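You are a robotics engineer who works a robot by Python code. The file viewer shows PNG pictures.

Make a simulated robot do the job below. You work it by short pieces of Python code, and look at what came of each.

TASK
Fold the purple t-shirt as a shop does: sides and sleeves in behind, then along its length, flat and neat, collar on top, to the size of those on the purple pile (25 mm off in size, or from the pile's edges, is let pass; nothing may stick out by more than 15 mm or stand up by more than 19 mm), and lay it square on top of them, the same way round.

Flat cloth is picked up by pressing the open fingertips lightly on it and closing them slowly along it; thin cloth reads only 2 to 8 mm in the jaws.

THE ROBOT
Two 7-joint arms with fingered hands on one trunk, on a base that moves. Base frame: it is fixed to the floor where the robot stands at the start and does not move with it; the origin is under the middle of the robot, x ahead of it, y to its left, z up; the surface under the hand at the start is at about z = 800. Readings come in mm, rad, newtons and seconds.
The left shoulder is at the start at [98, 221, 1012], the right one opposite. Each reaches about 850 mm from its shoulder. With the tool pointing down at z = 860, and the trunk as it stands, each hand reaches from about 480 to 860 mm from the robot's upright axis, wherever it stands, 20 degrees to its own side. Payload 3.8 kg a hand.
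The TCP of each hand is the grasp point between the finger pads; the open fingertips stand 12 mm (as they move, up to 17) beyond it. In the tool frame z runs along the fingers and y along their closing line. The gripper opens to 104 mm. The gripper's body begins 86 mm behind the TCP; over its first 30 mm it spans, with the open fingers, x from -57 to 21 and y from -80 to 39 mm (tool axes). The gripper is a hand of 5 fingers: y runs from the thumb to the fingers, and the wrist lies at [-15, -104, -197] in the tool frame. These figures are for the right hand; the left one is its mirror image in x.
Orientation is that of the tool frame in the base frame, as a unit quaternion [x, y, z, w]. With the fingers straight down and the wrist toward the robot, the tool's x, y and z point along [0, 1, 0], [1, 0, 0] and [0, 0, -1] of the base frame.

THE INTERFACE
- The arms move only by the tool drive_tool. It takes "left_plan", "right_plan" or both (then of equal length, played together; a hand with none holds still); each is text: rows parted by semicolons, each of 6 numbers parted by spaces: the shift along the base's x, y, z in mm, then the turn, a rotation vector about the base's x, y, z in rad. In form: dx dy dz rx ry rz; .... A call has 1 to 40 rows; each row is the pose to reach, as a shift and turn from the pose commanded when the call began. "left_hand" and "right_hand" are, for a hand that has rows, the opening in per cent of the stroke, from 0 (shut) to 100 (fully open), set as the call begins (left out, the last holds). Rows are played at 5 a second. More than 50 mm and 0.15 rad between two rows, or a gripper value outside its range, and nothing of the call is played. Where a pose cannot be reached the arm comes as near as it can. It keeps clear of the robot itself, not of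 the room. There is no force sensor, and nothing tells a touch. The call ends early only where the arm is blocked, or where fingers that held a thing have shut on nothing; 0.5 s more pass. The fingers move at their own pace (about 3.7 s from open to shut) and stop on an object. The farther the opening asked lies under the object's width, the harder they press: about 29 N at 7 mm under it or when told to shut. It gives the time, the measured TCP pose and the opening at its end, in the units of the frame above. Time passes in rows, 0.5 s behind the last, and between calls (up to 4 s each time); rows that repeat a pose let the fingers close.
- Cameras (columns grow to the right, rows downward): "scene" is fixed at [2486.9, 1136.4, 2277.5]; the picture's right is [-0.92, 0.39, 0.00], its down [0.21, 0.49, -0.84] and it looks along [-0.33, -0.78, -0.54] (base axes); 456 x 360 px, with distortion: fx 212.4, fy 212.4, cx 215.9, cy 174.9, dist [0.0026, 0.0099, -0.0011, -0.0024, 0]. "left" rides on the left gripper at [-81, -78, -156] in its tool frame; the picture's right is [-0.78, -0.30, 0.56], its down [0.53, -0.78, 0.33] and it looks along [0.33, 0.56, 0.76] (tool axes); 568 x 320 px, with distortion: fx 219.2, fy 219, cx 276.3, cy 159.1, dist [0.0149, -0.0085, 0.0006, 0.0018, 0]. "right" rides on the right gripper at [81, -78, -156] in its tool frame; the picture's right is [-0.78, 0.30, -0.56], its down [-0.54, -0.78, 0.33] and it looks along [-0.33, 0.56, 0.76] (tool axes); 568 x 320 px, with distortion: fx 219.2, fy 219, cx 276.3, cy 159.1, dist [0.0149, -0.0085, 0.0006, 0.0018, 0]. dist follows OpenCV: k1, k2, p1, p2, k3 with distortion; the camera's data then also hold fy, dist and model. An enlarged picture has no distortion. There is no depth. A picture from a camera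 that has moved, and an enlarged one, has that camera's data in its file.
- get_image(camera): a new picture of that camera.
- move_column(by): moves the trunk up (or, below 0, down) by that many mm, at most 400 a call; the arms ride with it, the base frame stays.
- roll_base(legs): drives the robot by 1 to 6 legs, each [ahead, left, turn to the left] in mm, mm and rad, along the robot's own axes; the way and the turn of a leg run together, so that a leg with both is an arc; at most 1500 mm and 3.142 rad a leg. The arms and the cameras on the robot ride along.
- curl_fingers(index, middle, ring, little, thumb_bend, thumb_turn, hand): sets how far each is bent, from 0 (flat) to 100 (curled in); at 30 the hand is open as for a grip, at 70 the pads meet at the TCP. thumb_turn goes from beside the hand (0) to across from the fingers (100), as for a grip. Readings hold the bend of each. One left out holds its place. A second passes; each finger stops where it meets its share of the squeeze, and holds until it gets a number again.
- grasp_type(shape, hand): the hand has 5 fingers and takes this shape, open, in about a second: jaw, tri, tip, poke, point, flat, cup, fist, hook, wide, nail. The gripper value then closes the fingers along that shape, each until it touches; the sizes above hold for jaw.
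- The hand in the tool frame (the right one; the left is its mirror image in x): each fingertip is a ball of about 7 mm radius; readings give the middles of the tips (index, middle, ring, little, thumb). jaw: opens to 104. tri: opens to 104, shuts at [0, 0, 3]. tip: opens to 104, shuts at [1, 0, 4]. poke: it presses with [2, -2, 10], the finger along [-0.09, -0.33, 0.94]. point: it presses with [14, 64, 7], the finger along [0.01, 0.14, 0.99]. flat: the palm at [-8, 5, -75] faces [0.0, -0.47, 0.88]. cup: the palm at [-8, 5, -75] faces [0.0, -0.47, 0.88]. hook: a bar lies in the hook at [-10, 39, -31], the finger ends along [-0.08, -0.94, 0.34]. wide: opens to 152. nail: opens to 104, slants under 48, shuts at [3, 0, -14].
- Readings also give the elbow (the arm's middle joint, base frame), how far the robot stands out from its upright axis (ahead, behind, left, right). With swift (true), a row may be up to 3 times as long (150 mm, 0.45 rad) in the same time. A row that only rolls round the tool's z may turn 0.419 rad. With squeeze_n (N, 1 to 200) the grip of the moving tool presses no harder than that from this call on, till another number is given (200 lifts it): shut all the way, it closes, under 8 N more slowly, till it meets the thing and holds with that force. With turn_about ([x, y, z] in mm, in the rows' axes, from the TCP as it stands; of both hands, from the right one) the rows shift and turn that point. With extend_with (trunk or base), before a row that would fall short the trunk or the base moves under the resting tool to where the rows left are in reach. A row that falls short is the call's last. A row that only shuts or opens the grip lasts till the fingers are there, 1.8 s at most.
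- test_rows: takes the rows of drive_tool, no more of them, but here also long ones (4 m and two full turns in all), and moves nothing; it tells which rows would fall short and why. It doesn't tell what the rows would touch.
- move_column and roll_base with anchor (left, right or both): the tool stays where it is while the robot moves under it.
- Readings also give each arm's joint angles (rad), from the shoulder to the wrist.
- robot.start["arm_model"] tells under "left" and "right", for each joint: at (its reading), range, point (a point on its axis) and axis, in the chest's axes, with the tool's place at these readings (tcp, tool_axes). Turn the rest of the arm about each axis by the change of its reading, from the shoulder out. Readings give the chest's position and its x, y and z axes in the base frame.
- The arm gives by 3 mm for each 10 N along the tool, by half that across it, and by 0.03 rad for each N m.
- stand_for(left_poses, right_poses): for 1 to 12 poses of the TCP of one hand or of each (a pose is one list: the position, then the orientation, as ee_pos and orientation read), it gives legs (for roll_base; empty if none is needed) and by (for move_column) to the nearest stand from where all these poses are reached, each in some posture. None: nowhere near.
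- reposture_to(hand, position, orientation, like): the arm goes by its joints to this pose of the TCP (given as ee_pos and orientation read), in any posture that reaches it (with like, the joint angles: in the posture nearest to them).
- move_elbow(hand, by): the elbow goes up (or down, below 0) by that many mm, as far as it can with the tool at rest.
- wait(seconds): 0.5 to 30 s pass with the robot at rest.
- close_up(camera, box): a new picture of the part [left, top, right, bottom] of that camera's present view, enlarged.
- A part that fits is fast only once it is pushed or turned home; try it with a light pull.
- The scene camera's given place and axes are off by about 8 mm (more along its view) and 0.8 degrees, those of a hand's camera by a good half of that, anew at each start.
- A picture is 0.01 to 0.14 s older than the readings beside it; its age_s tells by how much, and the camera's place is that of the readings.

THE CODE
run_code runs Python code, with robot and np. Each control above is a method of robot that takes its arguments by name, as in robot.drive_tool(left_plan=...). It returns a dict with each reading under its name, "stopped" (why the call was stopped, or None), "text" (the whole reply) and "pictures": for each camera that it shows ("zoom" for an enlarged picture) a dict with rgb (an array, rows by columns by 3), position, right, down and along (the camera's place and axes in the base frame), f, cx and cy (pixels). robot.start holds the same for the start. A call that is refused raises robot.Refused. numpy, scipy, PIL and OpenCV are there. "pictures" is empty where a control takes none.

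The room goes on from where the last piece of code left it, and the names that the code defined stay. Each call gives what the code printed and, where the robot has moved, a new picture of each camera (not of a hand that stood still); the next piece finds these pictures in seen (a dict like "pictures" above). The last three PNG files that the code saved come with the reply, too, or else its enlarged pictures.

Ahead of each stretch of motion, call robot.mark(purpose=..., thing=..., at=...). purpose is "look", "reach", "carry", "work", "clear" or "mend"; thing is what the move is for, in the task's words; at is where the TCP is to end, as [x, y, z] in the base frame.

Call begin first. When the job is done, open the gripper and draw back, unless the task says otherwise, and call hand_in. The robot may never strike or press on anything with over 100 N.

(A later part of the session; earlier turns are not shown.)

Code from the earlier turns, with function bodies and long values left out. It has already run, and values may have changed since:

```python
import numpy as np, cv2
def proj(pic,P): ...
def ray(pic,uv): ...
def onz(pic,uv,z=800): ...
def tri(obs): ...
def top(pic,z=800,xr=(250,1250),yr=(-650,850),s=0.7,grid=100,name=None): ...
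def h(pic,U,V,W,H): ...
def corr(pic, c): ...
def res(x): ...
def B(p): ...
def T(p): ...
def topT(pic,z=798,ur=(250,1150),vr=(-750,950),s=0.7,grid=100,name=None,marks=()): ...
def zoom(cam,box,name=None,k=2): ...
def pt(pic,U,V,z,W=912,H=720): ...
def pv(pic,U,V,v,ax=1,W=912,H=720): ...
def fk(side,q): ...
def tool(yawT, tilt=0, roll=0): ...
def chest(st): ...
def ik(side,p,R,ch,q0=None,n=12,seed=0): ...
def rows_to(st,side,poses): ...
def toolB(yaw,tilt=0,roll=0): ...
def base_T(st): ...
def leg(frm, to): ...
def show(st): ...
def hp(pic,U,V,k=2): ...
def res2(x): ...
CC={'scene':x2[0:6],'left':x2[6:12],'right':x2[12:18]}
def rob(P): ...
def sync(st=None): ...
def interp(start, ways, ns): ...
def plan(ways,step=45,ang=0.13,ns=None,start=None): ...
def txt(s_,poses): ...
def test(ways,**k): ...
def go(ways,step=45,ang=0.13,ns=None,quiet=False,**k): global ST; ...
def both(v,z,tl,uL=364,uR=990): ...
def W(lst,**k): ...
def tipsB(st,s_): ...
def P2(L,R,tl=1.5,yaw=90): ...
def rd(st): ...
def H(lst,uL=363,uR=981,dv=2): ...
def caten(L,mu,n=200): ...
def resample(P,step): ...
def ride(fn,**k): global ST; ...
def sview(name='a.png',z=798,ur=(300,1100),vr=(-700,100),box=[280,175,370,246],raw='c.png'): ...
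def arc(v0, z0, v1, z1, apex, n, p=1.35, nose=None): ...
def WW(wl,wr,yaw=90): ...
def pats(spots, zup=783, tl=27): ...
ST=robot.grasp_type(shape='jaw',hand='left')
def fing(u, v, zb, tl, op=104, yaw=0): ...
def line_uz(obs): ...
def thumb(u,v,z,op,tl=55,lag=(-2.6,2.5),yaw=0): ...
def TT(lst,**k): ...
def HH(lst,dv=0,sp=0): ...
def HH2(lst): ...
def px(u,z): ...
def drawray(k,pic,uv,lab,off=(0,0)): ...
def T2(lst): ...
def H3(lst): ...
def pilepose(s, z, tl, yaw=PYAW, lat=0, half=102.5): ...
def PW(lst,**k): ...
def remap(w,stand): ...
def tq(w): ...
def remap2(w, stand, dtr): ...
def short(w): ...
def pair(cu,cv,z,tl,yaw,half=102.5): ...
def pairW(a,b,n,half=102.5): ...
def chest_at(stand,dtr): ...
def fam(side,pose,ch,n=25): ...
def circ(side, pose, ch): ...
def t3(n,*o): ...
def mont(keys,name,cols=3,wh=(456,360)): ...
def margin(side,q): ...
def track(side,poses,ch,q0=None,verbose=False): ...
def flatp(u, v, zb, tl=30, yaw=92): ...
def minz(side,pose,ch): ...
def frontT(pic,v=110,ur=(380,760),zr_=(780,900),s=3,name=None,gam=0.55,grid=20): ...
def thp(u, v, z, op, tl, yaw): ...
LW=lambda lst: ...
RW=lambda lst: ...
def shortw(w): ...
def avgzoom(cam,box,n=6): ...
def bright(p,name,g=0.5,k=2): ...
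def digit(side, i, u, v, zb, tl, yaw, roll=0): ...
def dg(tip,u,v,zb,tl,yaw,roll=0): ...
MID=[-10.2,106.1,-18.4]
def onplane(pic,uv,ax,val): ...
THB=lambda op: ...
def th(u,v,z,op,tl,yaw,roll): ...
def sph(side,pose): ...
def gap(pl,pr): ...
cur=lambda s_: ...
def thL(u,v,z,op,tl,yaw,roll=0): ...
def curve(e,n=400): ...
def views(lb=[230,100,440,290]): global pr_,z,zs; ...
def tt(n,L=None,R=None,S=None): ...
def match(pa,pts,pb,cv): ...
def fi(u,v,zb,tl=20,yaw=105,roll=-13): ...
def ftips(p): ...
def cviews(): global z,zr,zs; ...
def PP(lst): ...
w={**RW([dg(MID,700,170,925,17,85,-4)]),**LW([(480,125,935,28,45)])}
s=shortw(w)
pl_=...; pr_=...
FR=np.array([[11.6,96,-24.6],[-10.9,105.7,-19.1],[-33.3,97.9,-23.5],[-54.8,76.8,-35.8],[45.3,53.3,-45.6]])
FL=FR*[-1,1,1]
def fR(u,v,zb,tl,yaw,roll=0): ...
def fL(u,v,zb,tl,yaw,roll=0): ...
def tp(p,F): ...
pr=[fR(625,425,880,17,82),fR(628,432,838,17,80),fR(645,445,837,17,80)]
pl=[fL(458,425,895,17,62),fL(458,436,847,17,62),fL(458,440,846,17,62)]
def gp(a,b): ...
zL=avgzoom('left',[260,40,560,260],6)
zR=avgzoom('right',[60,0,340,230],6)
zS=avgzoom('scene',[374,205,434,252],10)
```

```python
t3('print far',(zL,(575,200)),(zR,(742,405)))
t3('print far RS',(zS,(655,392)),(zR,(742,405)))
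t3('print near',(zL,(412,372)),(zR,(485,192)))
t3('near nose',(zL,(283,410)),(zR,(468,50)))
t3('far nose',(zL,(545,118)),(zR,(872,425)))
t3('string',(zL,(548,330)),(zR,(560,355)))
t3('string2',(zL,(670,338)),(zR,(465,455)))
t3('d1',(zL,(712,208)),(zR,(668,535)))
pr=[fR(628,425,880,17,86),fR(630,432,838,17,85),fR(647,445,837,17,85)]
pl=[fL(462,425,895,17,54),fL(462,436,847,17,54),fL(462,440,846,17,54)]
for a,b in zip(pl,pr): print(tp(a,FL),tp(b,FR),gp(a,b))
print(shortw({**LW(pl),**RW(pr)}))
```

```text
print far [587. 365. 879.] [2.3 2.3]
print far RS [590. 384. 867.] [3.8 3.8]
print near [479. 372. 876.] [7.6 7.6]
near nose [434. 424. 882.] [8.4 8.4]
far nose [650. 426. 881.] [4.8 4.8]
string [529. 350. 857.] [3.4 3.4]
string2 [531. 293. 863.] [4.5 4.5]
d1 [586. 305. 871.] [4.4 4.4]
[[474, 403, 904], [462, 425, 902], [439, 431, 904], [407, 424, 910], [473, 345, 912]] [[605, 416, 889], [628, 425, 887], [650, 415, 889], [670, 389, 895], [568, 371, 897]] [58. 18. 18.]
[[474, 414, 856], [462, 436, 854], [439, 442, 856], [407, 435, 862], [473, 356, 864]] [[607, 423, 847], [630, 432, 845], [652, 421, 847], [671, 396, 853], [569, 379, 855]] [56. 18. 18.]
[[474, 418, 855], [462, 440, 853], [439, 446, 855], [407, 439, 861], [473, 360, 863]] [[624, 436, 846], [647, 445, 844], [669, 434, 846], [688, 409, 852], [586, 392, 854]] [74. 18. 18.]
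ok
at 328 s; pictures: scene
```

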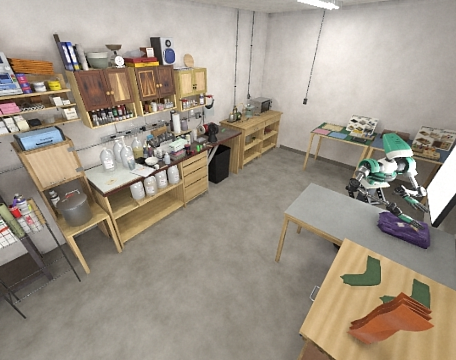

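```python
pr=[fR(628,425,885,17,86),fR(630,432,848,17,85),fR(630,432,838,17,85),fR(647,445,837,17,85)]
pl=[fL(460,425,895,17,54),fL(460,434,857,17,54),fL(460,434,847,17,54),fL(460,437,846,17,54)]
w={**LW(pl),**RW(pr)}; s=shortw(w); print(s)
def sview(box=[374,205,434,252]):
    global zS
    zS=avgzoom('scene',box,8); bright(zS,'s.png',0.6,k=2)
def hviews():
    global pl_,pr_
    pl_=avgzoom('left',[180,0,568,320],3); pr_=avgzoom('right',[0,0,388,320],4)
    bright(pl_,'l.png',0.8); bright(pr_,'r.png',0.65)
if s=='ok':
    go(w,ns=[4,3,2,4]); rd(ST); sview(); hviews()
```

```text
ok
stopped: None t 330.9 base [ 79.4 -31.9  49.8] trunk [-239.0, 218.0] chest [  85.  -27. 1167.] out [740.0, 380.0, 360.0, 480.0]
left T [413.  351.8 806.6] w 96.0 q [0.735, 0.354, -1.182, 1.829, -0.208, -1.44, 1.274] elb [ -6. 326. 936.]
right T [625.6 348.9 797. ] w 0.0 q [1.1, 0.801, -1.288, 1.347, 1.381, -0.389, -0.211] elb [ 547. -116. 1043.]
left rows 13 err [ 0.3 -1.5  2.8] tips [[-12.3, 96.0, -24.4], [10.0, 107.1, -19.9], [32.9, 98.0, -24.9], [55.4, 73.1, -32.6], [-40.8, 56.7, -47.9]]
right rows 13 err [-2.2 -1.9  2.2] tips [[11.3, 96.3, -24.6], [-10.2, 105.5, -20.1], [-33.7, 98.6, -25.5], [-54.8, 76.8, -35.8], [41.4, 56.8, -46.4]]
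left [413.  351.8 806.6] lag [ 0.3 -1.5  2.8] w 96.0 rot [ 0.011  0.002 -0.001] tipz [851.5 850.7 853.  853.  861.9] [1.0, 0.0, 0.0, 2.0, 32.0, 0.0]
right [625.6 348.9 797. ] lag [-2.2 -1.9  2.2] w 0.0 rot [ 0.005 -0.002  0.001] tipz [842.1 840.5 843.7 847.1 851.1] [0.0, 0.0, 0.0, 0.0, 70.0, 0.0]
at 331 s; pictures: scene, right, left, s.png, l.png, r.png
```

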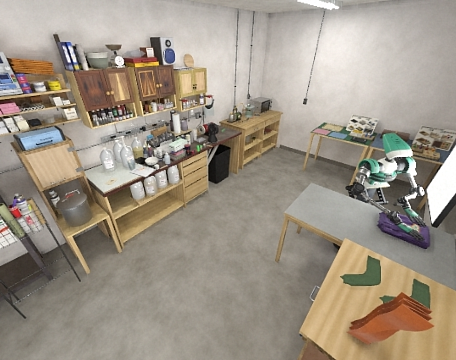

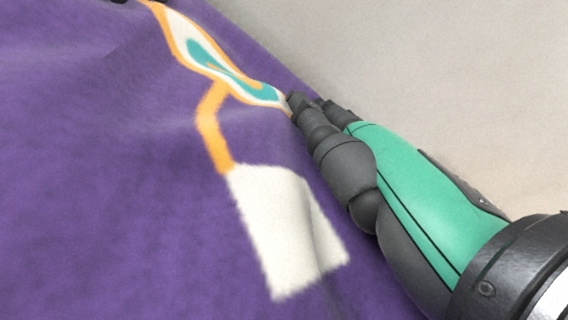

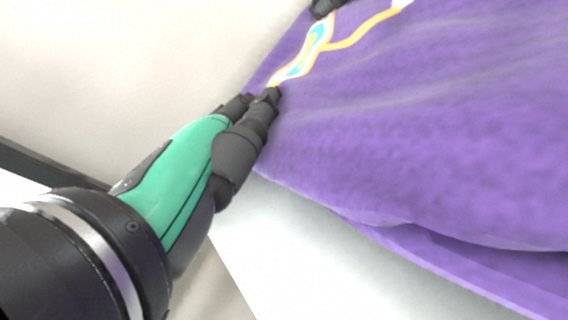

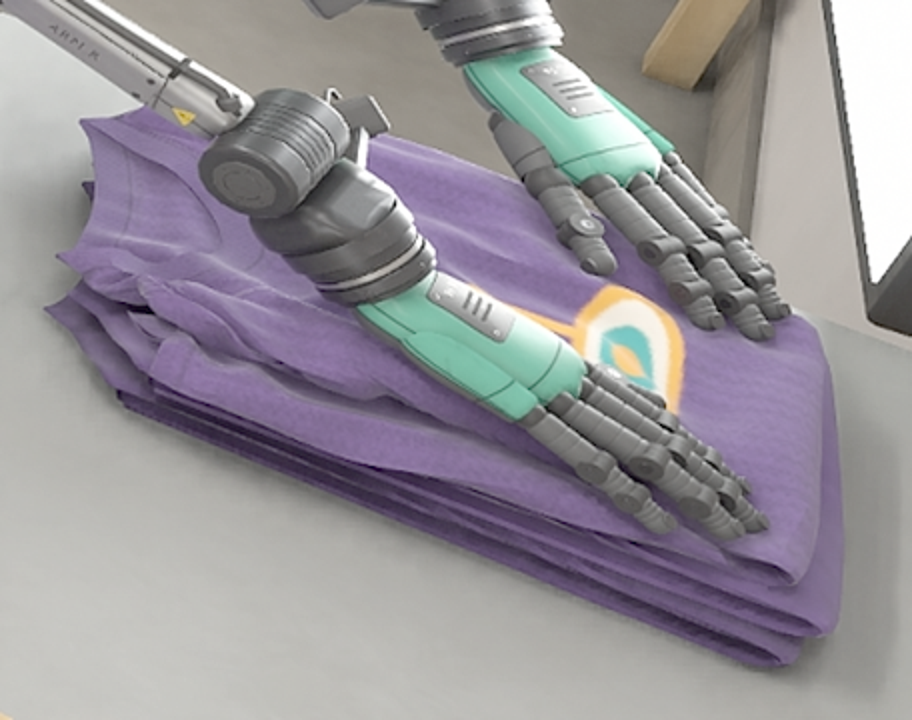

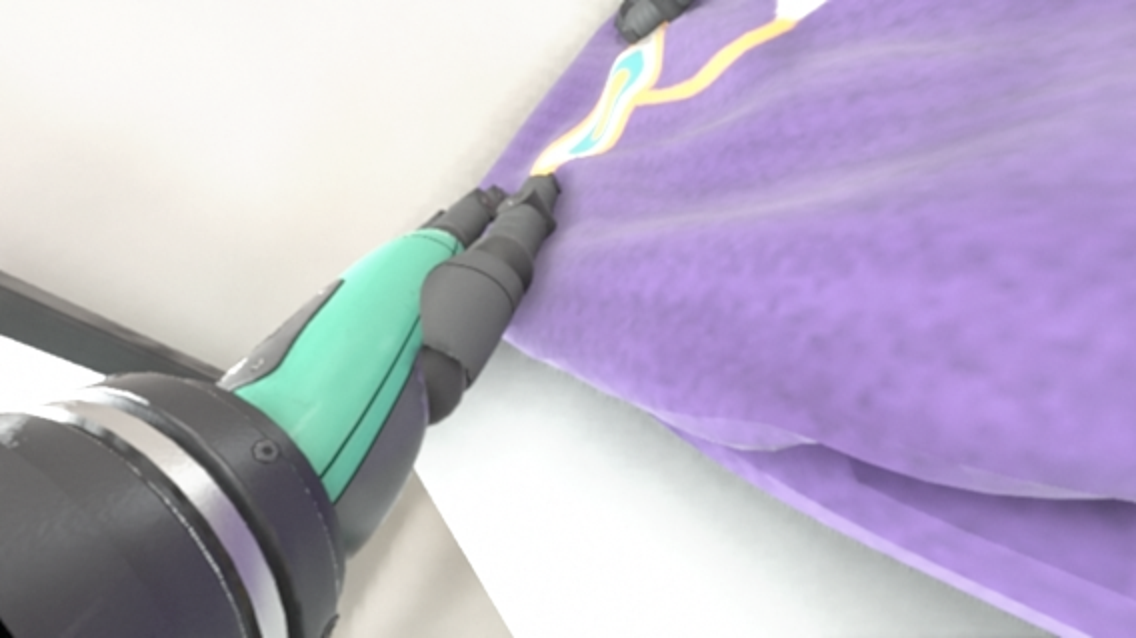

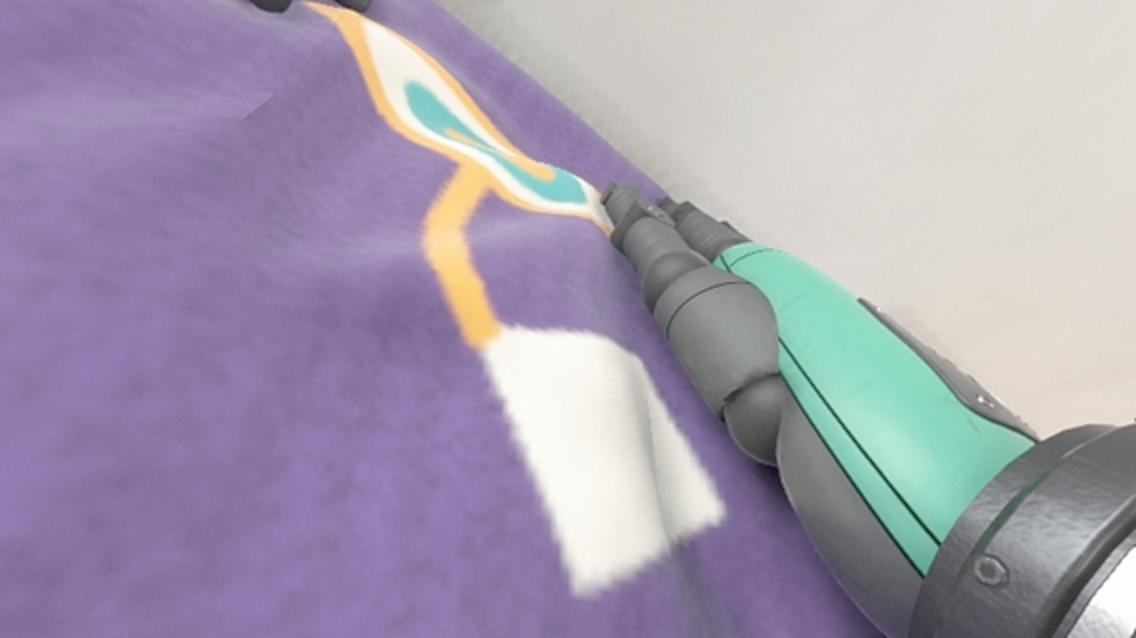

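```python
print(onplane(zS,hp(0,795,585),2,835).round(0))
pr=[fR(652,455,837,17,85),fR(652,455,837,17,85),fR(650,452,862,19,85),fR(640,400,905,22,86)]
pl=[fL(460,439,846,17,54),fL(460,439,846,17,54),fL(460,439,872,19,54),fL(462,400,910,22,54)]
w={**LW(pl),**RW(pr)}; s=shortw(w); print(s)
if s=='ok':
    go(w,ns=[3,1,2,3]); rd(ST); sview(); hviews()
```

```text
[663. 464. 835.]
ok
stopped: None t 334.6 base [ 79.4 -31.9  49.8] trunk [-239.0, 218.0] chest [  85.  -27. 1167.] out [710.0, 380.0, 340.0, 530.0]
left T [416.8 320.3 861.6] w 0.0 q [0.764, 0.305, -1.206, 1.953, -0.276, -1.592, 1.257] elb [ 10. 323. 938.]
right T [621.4 309.7 855.7] w 0.0 q [1.103, 1.028, -1.264, 1.623, 1.368, -0.353, -0.127] elb [ 556. -176. 1071.]
left rows 9 err [-0.7  0.2  1.9] tips [[-12.2, 96.2, -23.8], [10.5, 105.9, -18.7], [32.4, 99.1, -23.8], [54.7, 72.8, -32.4], [-41.0, 57.2, -47.0]]
right rows 9 err [-1.4 -0.4  1. ] tips [[11.3, 96.3, -24.6], [-10.2, 105.5, -20.1], [-32.8, 98.6, -24.3], [-54.8, 76.8, -35.8], [41.4, 56.8, -46.4]]
left [416.8 320.3 861.6] lag [-0.7  0.2  1.9] w 0.0 rot [-0.004  0.005 -0.003] tipz [912.2 911.1 913.4 911.7 919.3] [0.0, 0.0, 0.0, 4.0, 70.0, 0.0]
right [621.4 309.7 855.7] lag [-1.4 -0.4  1. ] w 0.0 rot [-0.    -0.003 -0.006] tipz [907.5 906.9 908.3 910.8 912.9] [0.0, 0.0, 0.0, 0.0, 70.0, 0.0]
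at 335 s; pictures: scene, right, left, s.png, l.png, r.png
```

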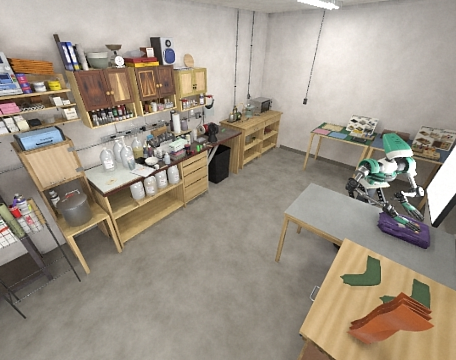

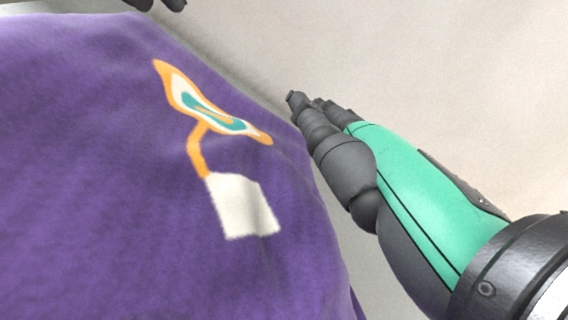

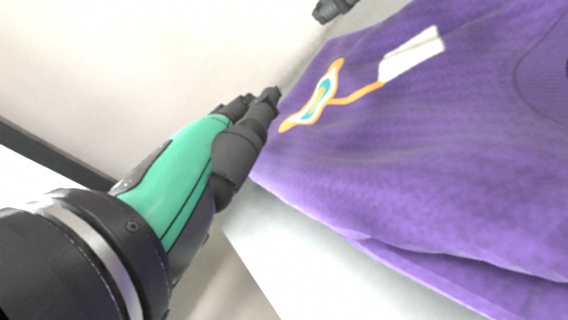

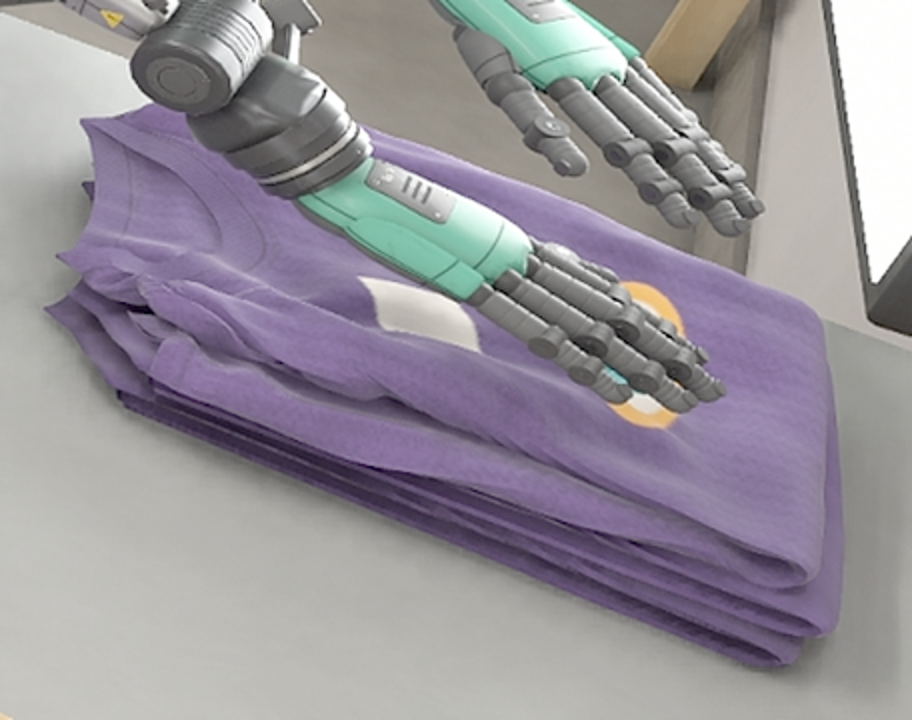

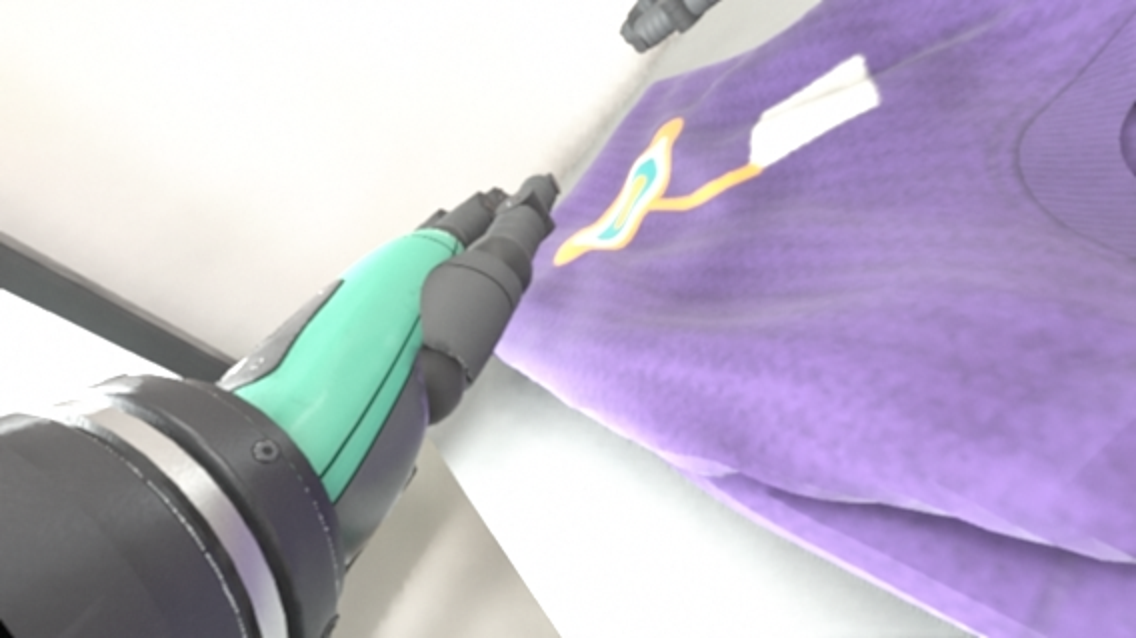

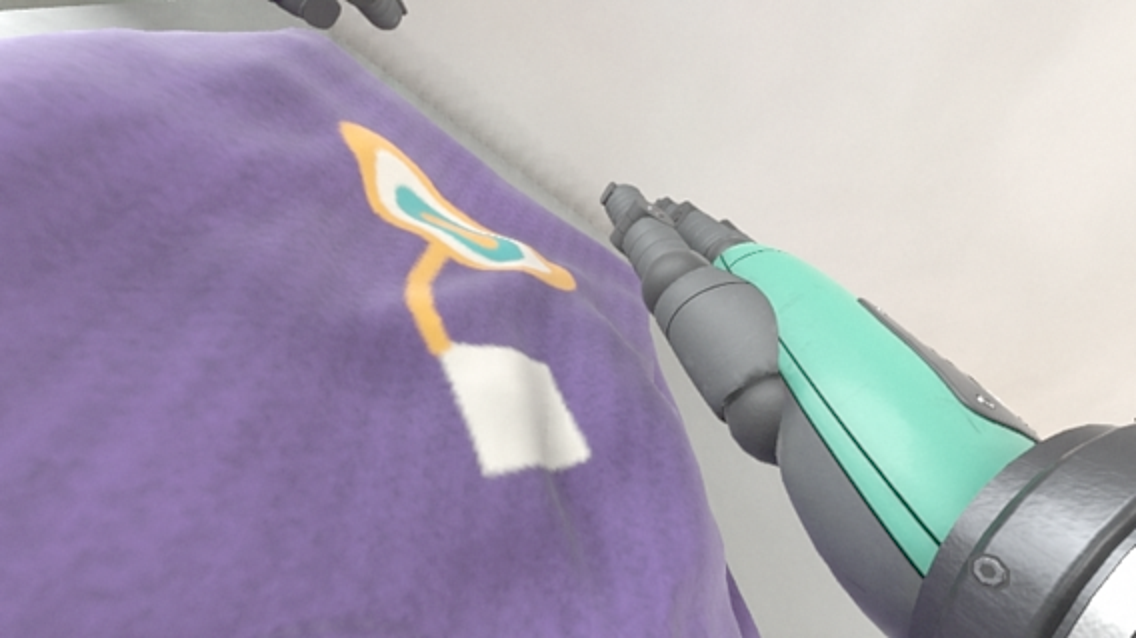

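```python
AX=np.radians(94.5); eL=np.array([np.cos(AX),np.sin(AX)]); eW=np.array([np.sin(AX),-np.cos(AX)])
p0=onplane(zS,hp(0,157,393),2,818); p1=onplane(zS,hp(0,822,635),2,815); print('pile far edge',p0.round(0),p1.round(0))
def rel(P): d=P[:2]-np.array([700,177]); return int(round(d@eL)),int(round(d@eW))
print(rel(p0),rel(p1))
print('hem',[rel(onplane(zS,hp(0,*a),2,832)) for a in [(150,372),(250,420),(330,452),(400,472),(470,487),(540,503),(620,535),(700,560),(795,588)]])
print('chest',[rel(onplane(zS,hp(0,*a),2,842)) for a in [(190,325),(250,362),(310,385),(390,398),(450,425),(520,455),(600,490),(700,530),(790,570)]])
a=avgzoom('scene',[378,218,408,242],12); bright(a,'s.png',0.5,k=2)
b=avgzoom('scene',[402,226,432,250],12); bright(b,'s2.png',0.5,k=2)
```

```text
pile far edge [705. 185. 818.] [668. 484. 815.]
(8, 5) (308, -7)
hem [(0, 8), (48, 17), (86, 19), (118, 13), (149, 3), (181, -7), (216, -5), (250, -9), (290, -16)]
chest [(13, -37), (43, -23), (71, -22), (108, -38), (136, -33), (168, -29), (203, -25), (247, -22), (284, -16)]
at 335 s; pictures: s.png, s2.png
```

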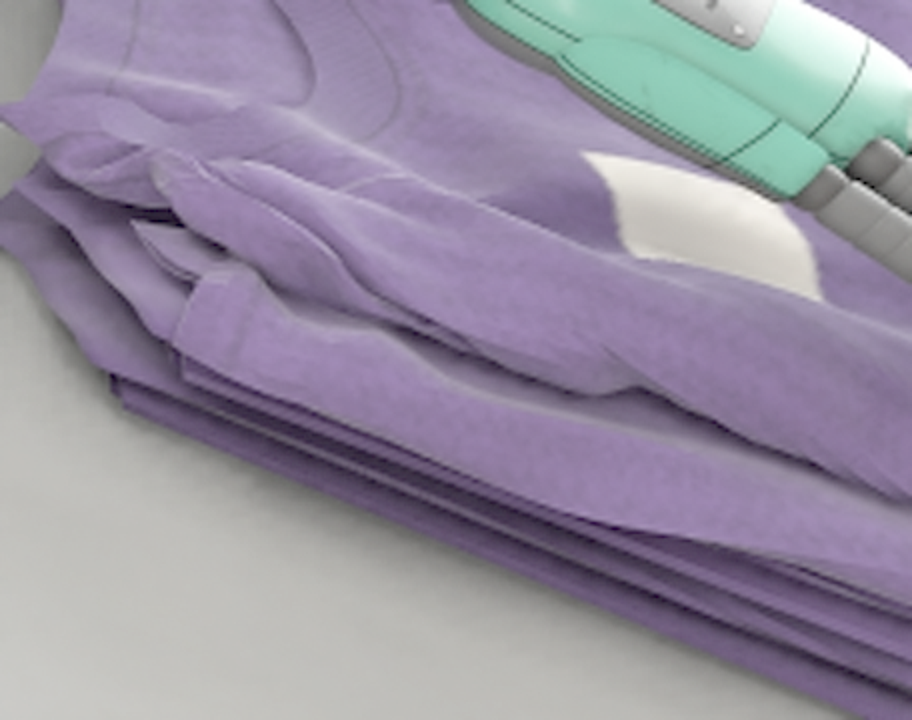

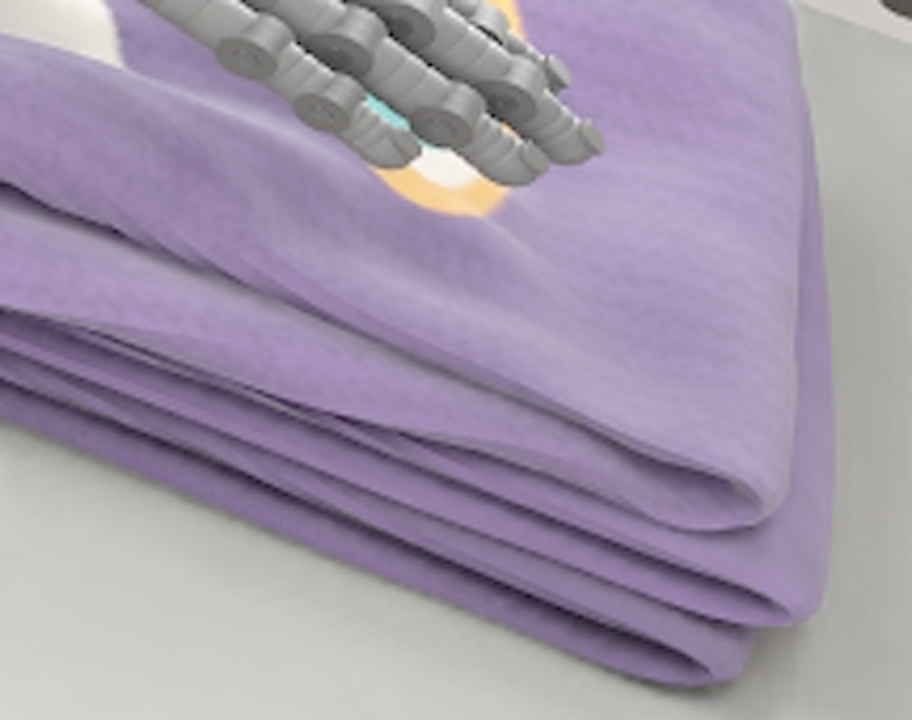

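```python
robot.mark(purpose='mend',thing='purple t-shirt, far side fold',at=B(np.array([590,245,835.])).tolist())
pr=[fR(690,260,945,26,88),(690,70,905,32,92,2),(690,60,905,32,92,2)]
pl=[fL(480,360,915,18,42),fL(600,300,905,5,22),fL(688,260,868,-6,10)]
for a,b in zip(pl,pr): print(np.round(a),tp(a,FL),gp(a,b))
w={**LW(pl),**RW(pr)}; s=shortw(w); print(s)
print(track('left',PP(pl+[fL(688,260,839,-6,10)]),chest(ST))[0],track('right',PP(pr+[(670,170,860,36,92,4)]),chest(ST))[0])
print(shortw(LW([fL(688,260,839,-6,10)])),shortw(RW([(670,170,860,36,92,4)])))
```

```text
[417. 289. 871.  18.  42.   0.] [[487, 336, 924], [480, 360, 922], [458, 371, 924], [426, 371, 929], [474, 279, 931]] [180.  18.  18.]
[508. 251. 884.   5.  22.   0.] [[599, 275, 917], [600, 300, 912], [584, 318, 916], [556, 329, 926], [571, 227, 934]] [202.   9.   5.]
[584. 231. 867.  -6.  10.   0.] [[683, 236, 881], [688, 260, 875], [677, 281, 880], [654, 299, 895], [649, 196, 907]] [140.  18.   9.]
ok
[(0, 0.47, [2, 333, 944]), (0, 0.48, [90, 319, 977]), (0, 0.16, [175, 273, 1038]), (0, 0.15, [173, 268, 1029])] [(0, 0.54, [529, -284, 1107]), (0, 0.62, [463, -329, 1034]), (0, 0.63, [458, -333, 1033]), (0, 0.82, [471, -259, 975])]
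ok ok
at 335 s; pictures: scene
```

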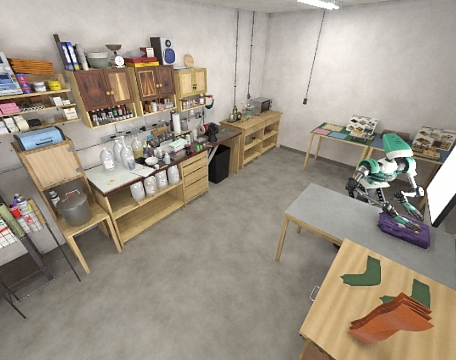

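```python
go(w,ns=[4,4,4]); rd(ST); print(T(tipsB(ST,'left')).round(0)); sview([366,195,426,245]); hviews()
```

```text
stopped: None t 338.7 base [ 79.4 -31.9  49.8] trunk [-239.0, 218.0] chest [  85.  -27. 1166.] out [640.0, 380.0, 310.0, 610.0]
left T [583.4 230.9 869.1] w 0.0 q [1.274, -0.213, -1.232, 1.011, 0.763, -1.197, 0.443] elb [ 176.  287. 1056.]
right T [688.6  59.2 905.4] w 0.0 q [-0.173, 0.873, 0.497, 1.679, 1.972, -1.1, -1.143] elb [ 440. -310.  985.]
left rows 12 err [-1.   0.2  2. ] tips [[-12.2, 96.2, -23.8], [10.5, 105.9, -18.7], [32.4, 99.1, -23.8], [55.2, 73.6, -33.5], [-41.0, 57.2, -47.0]]
right rows 12 err [-1.4 -0.8  0.4] tips [[11.3, 96.3, -24.6], [-10.2, 105.5, -20.1], [-32.8, 98.6, -24.3], [-54.8, 76.8, -35.8], [41.4, 56.8, -46.4]]
left [583.4 230.9 869.1] lag [-1.   0.2  2. ] w 0.0 rot [ 0.005  0.006 -0.007] tipz [875.2 869.2 875.1 887.7 902.3] [0.0, 0.0, 0.0, 2.0, 70.0, 0.0]
right [688.6  59.2 905.4] lag [-1.4 -0.8  0.4] w 0.0 rot [-0.006 -0.    -0.008] tipz [970.2 970.6 969.9 967.5 968.9] [0.0, 0.0, 0.0, 0.0, 70.0, 0.0]
[[682. 235. 882.]
 [687. 259. 876.]
 [678. 280. 882.]
 [650. 298. 895.]
 [651. 201. 909.]]
at 339 s; pictures: scene, right, left, s.png, l.png, r.png
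```

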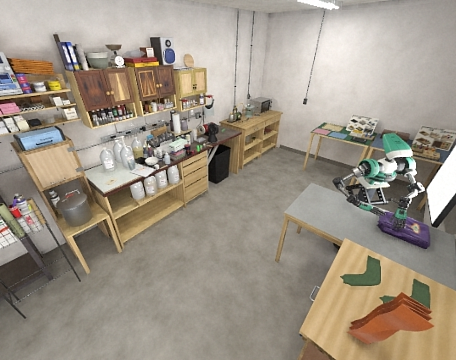

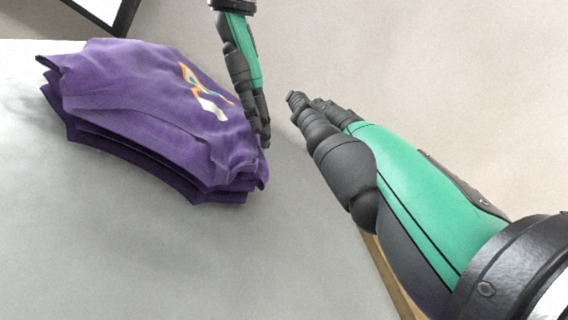

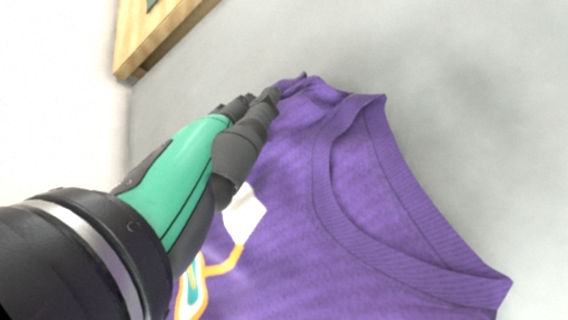

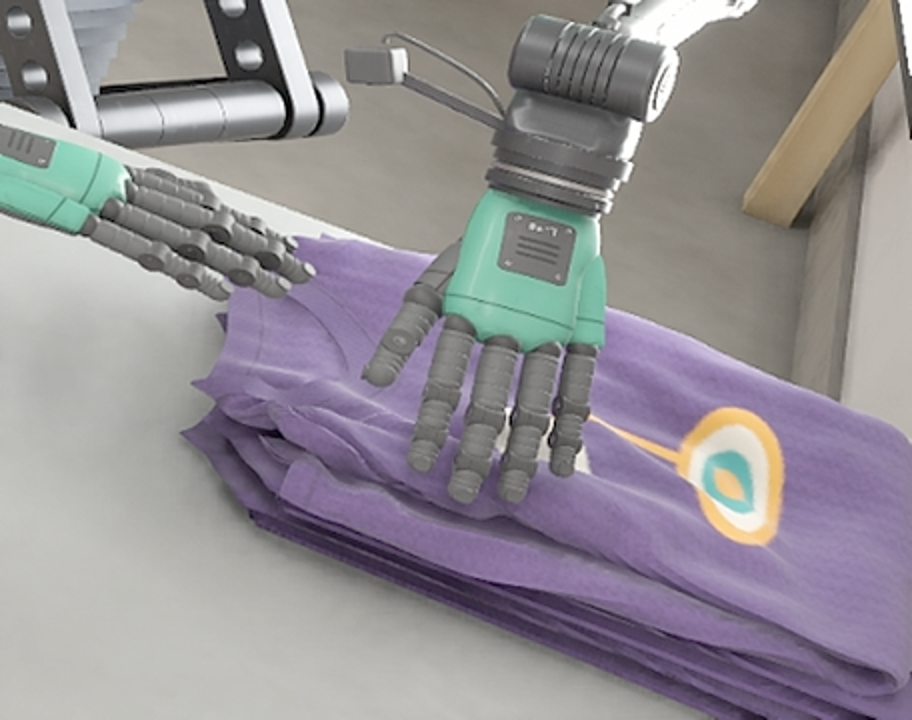

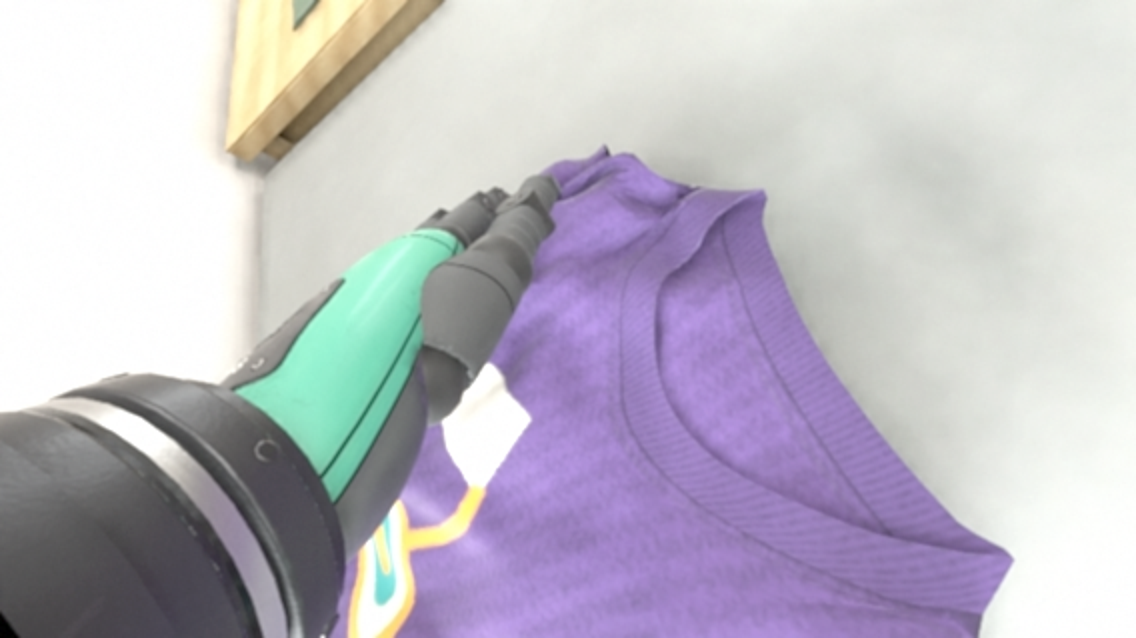

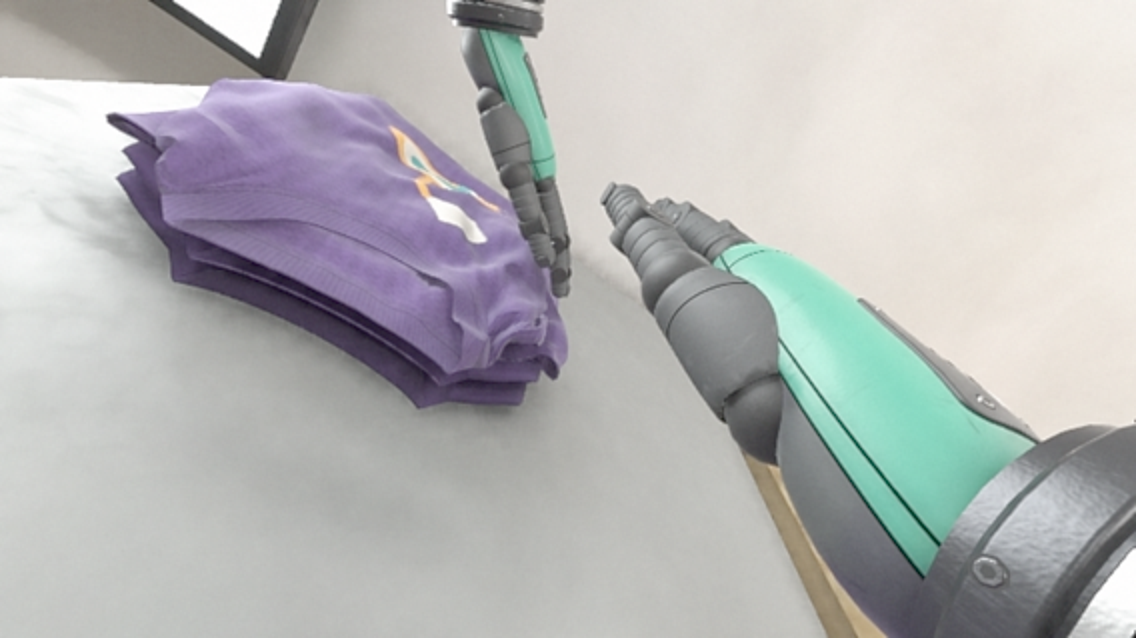

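```python
zR=avgzoom('right',[200,110,310,210],8); bright(zR,'r.png',0.55,k=2)
zR2=avgzoom('right',[25,30,125,130],8); bright(zR2,'r2.png',0.7,k=2)
zS=avgzoom('scene',[378,216,410,242],10); bright(zS,'s.png',0.55,k=2)
for i in (0,1,2):
    P=tipsB(ST,'left')[i]; print(i,(proj(zR,P)*2+.5).round(0),(proj(zS,P)*2+.5).round(0))
```

```text
0 [661. 185.] [466. 301.]
1 [666. 179.] [548. 361.]
2 [653. 116.] [641. 363.]
at 339 s; pictures: r.png, r2.png, s.png
```

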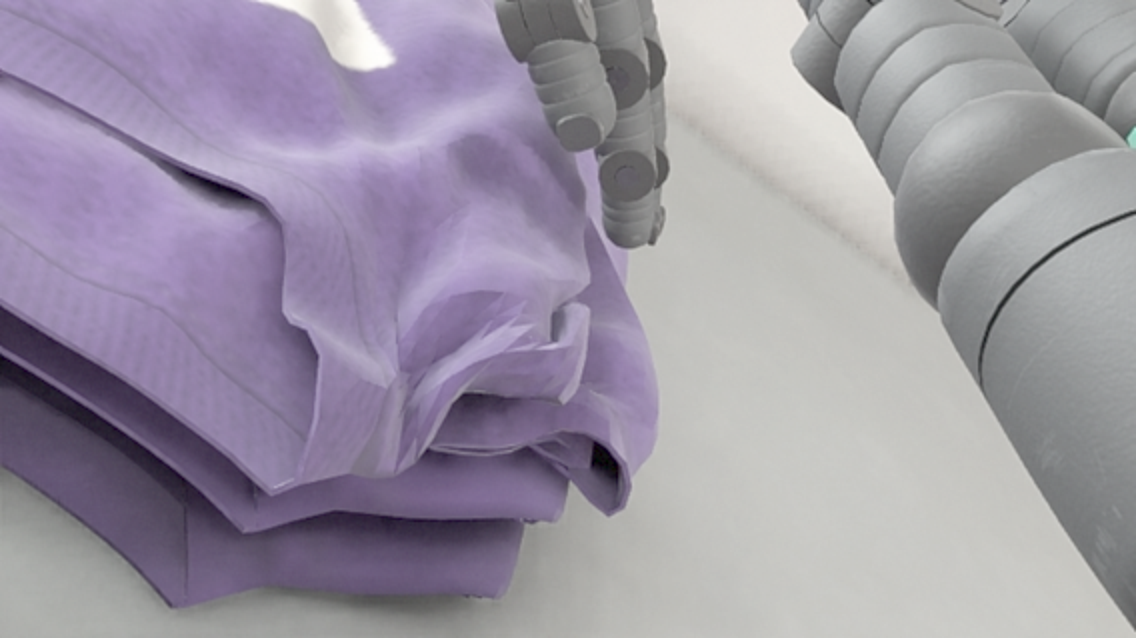

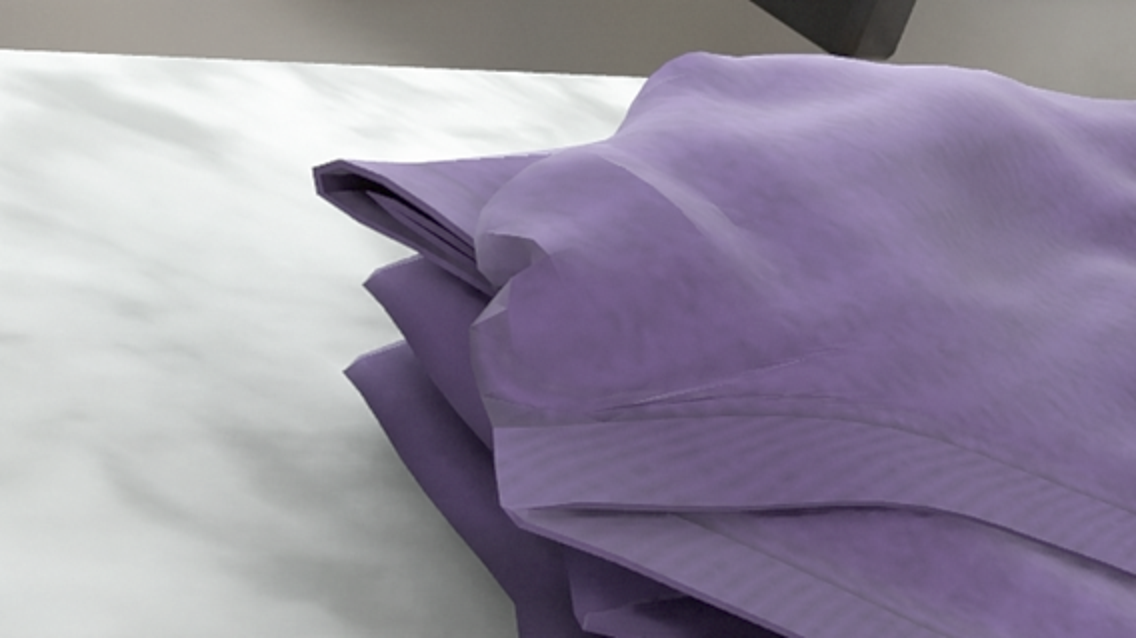

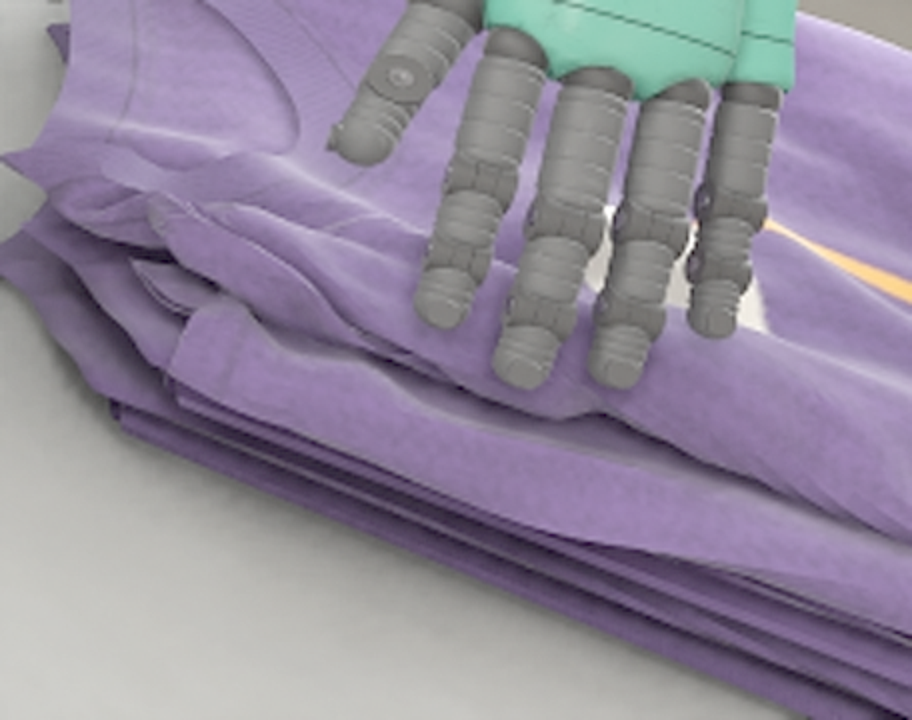

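```python
t3('L index',(zR,(629,221)),(zS,(444,301))); print(T(tipsB(ST,'left'))[0].round(0))
t3('loop',(zR,(615,515)),(zS,(168,372)))
t3('pile far sh',(zR,(560,520)),(zS,(180,398)))
t3('low far sh',(zR,(503,597)),(zS,(118,425)))
for n,a,zz_ in [('near hem',(315,180),836),('near hem',(315,180),830),('pile near',(363,287),819),('pile near',(363,287),815),('low near',(344,372),798),('sh',(480,235),852),('ctip',(515,520),835),('pile ctip',(585,628),816)]: print(n,onplane(zR2,hp(0,*a),2,zz_).round(0))
for a in [(658,400),(645,335),(625,280),(620,480)]: print(a,onplane(zR,hp(0,*a),2,832).round(0),onplane(zR,hp(0,*a),2,826).round(0))
```

```text
L index [679. 230. 874.] [2.7 2.7]
[682. 235. 882.]
loop [710. 177. 830.] [1.1 1.1]
pile far sh [702. 183. 817.] [1.2 1.2]
low far sh [701. 173. 797.] [1. 1.]
near hem [420. 155. 836.]
near hem [412. 164. 830.]
pile near [425. 161. 819.]
pile near [421. 166. 815.]
low near [422. 165. 798.]
sh [453. 141. 852.]
ctip [489. 107. 835.]
pile ctip [497. 116. 816.]
(658, 400) [718. 233. 832.] [722. 245. 826.]
(645, 335) [712. 264. 832.] [716. 277. 826.]
(625, 280) [703. 289. 832.] [707. 303. 826.]
(620, 480) [709. 187. 832.] [713. 197. 826.]
at 339 s; pictures: none, as the robot has not moved
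```

```python
pl=[fL(693,252,850,-6,8),fL(693,252,838,-6,8),fL(671,251,838,-6,8)]
w=LW(pl); s=shortw(w); print(s)
def fviews():
    global zR,zS
    zR=avgzoom('right',[200,110,310,210],6); bright(zR,'r.png',0.55,k=2)
    zS=avgzoom('scene',[378,216,410,242],8); bright(zS,'s.png',0.55,k=2)
if s=='ok':
    go(w,ns=[2,2,4]); rd(ST); fviews()
```

```text
ok
stopped: None t 340.8 base [ 79.4 -31.9  49.8] trunk [-239.0, 218.0] chest [  85.  -27. 1166.] out [620.0, 380.0, 310.0, 610.0]
left T [566.1 225.7 839.2] w 0.0 q [1.382, -0.113, -1.513, 1.11, 0.96, -1.047, 0.571] elb [ 165.  315. 1074.]
right T [688.7  59.  905.6] w 0.0 q [-0.173, 0.873, 0.497, 1.679, 1.972, -1.1, -1.143] elb [ 440. -310.  985.]
left rows 8 err [-0.3  0.4  2.1] tips [[-12.2, 96.2, -23.8], [11.6, 106.1, -19.5], [32.4, 99.1, -23.8], [54.1, 73.2, -32.5], [-41.0, 57.2, -47.0]]
left [566.1 225.7 839.2] lag [-0.3  0.4  2.1] w 0.0 rot [ 0.008 -0.001 -0.006] tipz [846.  840.8 846.  857.5 872.8] [0.0, 0.0, 0.0, 2.0, 70.0, 0.0]
right [688.7  59.  905.6] lag [-1.3 -1.   0.6] w 0.0 rot [-0.006 -0.    -0.008] tipz [970.4 970.8 970.1 967.7 969.1] [0.0, 0.0, 0.0, 0.0, 70.0, 0.0]
at 341 s; pictures: scene, left, r.png, s.png
```

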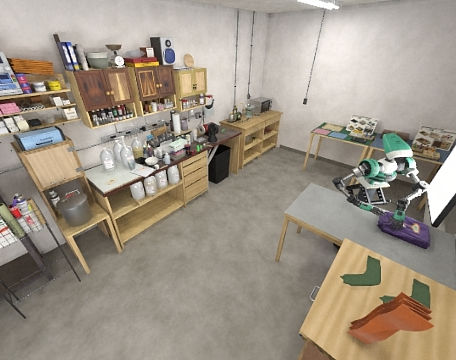

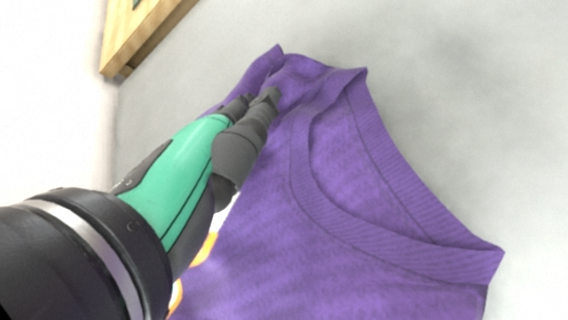

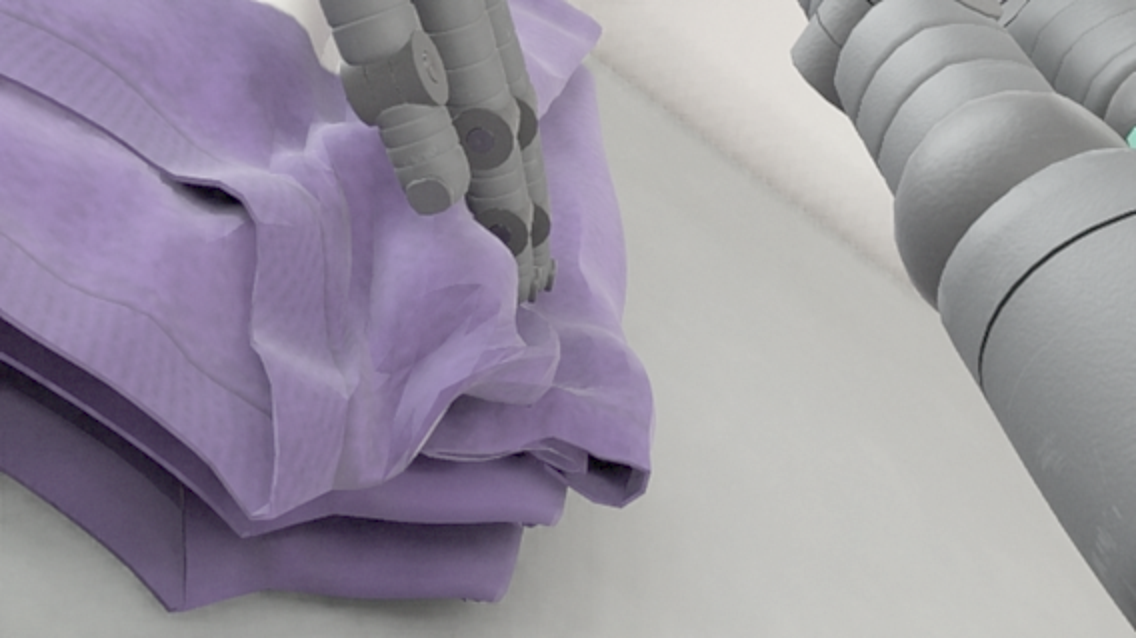

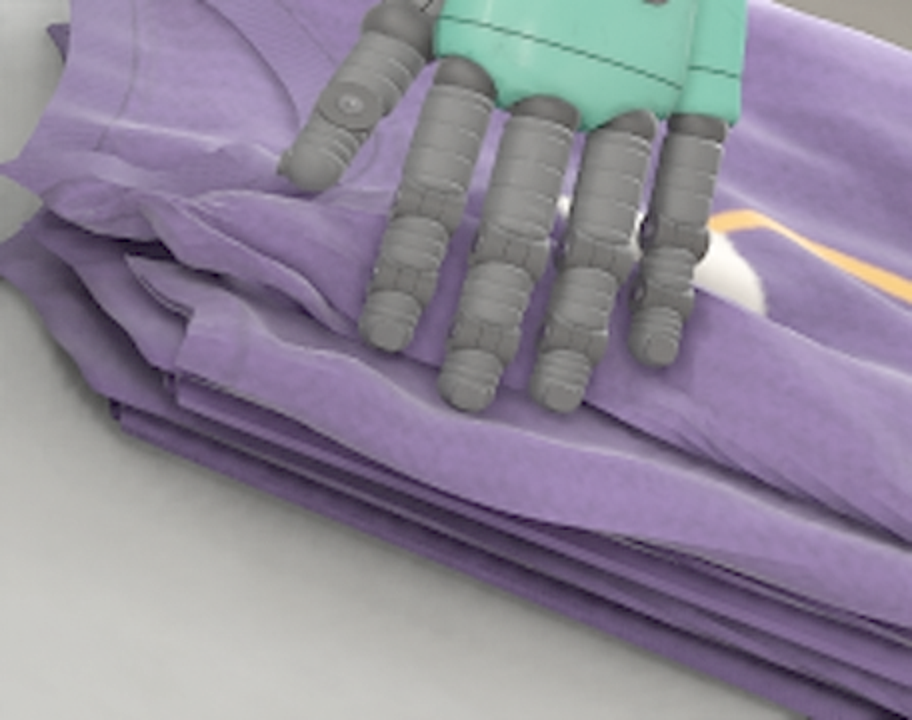

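```python
for r in (-12,12): print(r,tp(fL(692,248,834,-2,8,r),FL))
r=12 if tp(fL(692,248,834,-2,8,12),FL)[0][2]<tp(fL(692,248,834,-2,8,-12),FL)[0][2] else -12
pl=[fL(676,250,856,-5,8,r/2),fL(695,246,856,-4,8,r),fL(695,246,834,-4,8,r),fL(673,245,834,-4,8,r)]
print(tp(pl[2],FL))
w=LW(pl); s=shortw(w); print(s)
if s=='ok':
    go(w,ns=[2,2,3,5]); rd(ST); fviews()
```

```text
-12 [[686, 226, 851], [692, 248, 841], [681, 270, 841], [657, 290, 849], [648, 192, 880]]
12 [[686, 224, 842], [692, 248, 841], [682, 268, 850], [659, 283, 867], [649, 181, 857]]
[[689, 222, 842], [695, 246, 841], [685, 266, 850], [663, 281, 868], [653, 179, 859]]
ok
stopped: None t 343.7 base [ 79.4 -31.9  49.8] trunk [-239.0, 218.0] chest [  85.  -27. 1166.] out [620.0, 380.0, 310.0, 610.0]
left T [569.1 222.8 830.7] w 96.0 q [1.398, -0.173, -1.607, 1.127, 0.777, -1.096, 0.665] elb [ 176.  301. 1077.]
right T [688.6  59.5 905.9] w 0.0 q [-0.173, 0.873, 0.497, 1.681, 1.972, -1.098, -1.14] elb [ 440. -310.  985.]
left rows 12 err [ 1.  -0.7  3.2] tips [[-12.0, 96.4, -24.6], [10.4, 107.2, -20.4], [32.4, 99.1, -23.8], [54.1, 73.2, -32.7], [-41.0, 57.2, -47.0]]
left [569.1 222.8 830.7] lag [ 1.  -0.7  3.2] w 96.0 rot [-0.002 -0.009 -0.004] tipz [839.4 839.2 847.5 862.2 857.7] [0.0, 0.0, 0.0, 3.0, 70.0, 0.0]
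right [688.6  59.5 905.9] lag [-1.4 -0.5  0.9] w 0.0 rot [-0.006 -0.    -0.008] tipz [970.7 971.1 970.4 968.  969.4] [0.0, 0.0, 0.0, 0.0, 70.0, 0.0]
at 344 s; pictures: scene, left, r.png, s.png
```

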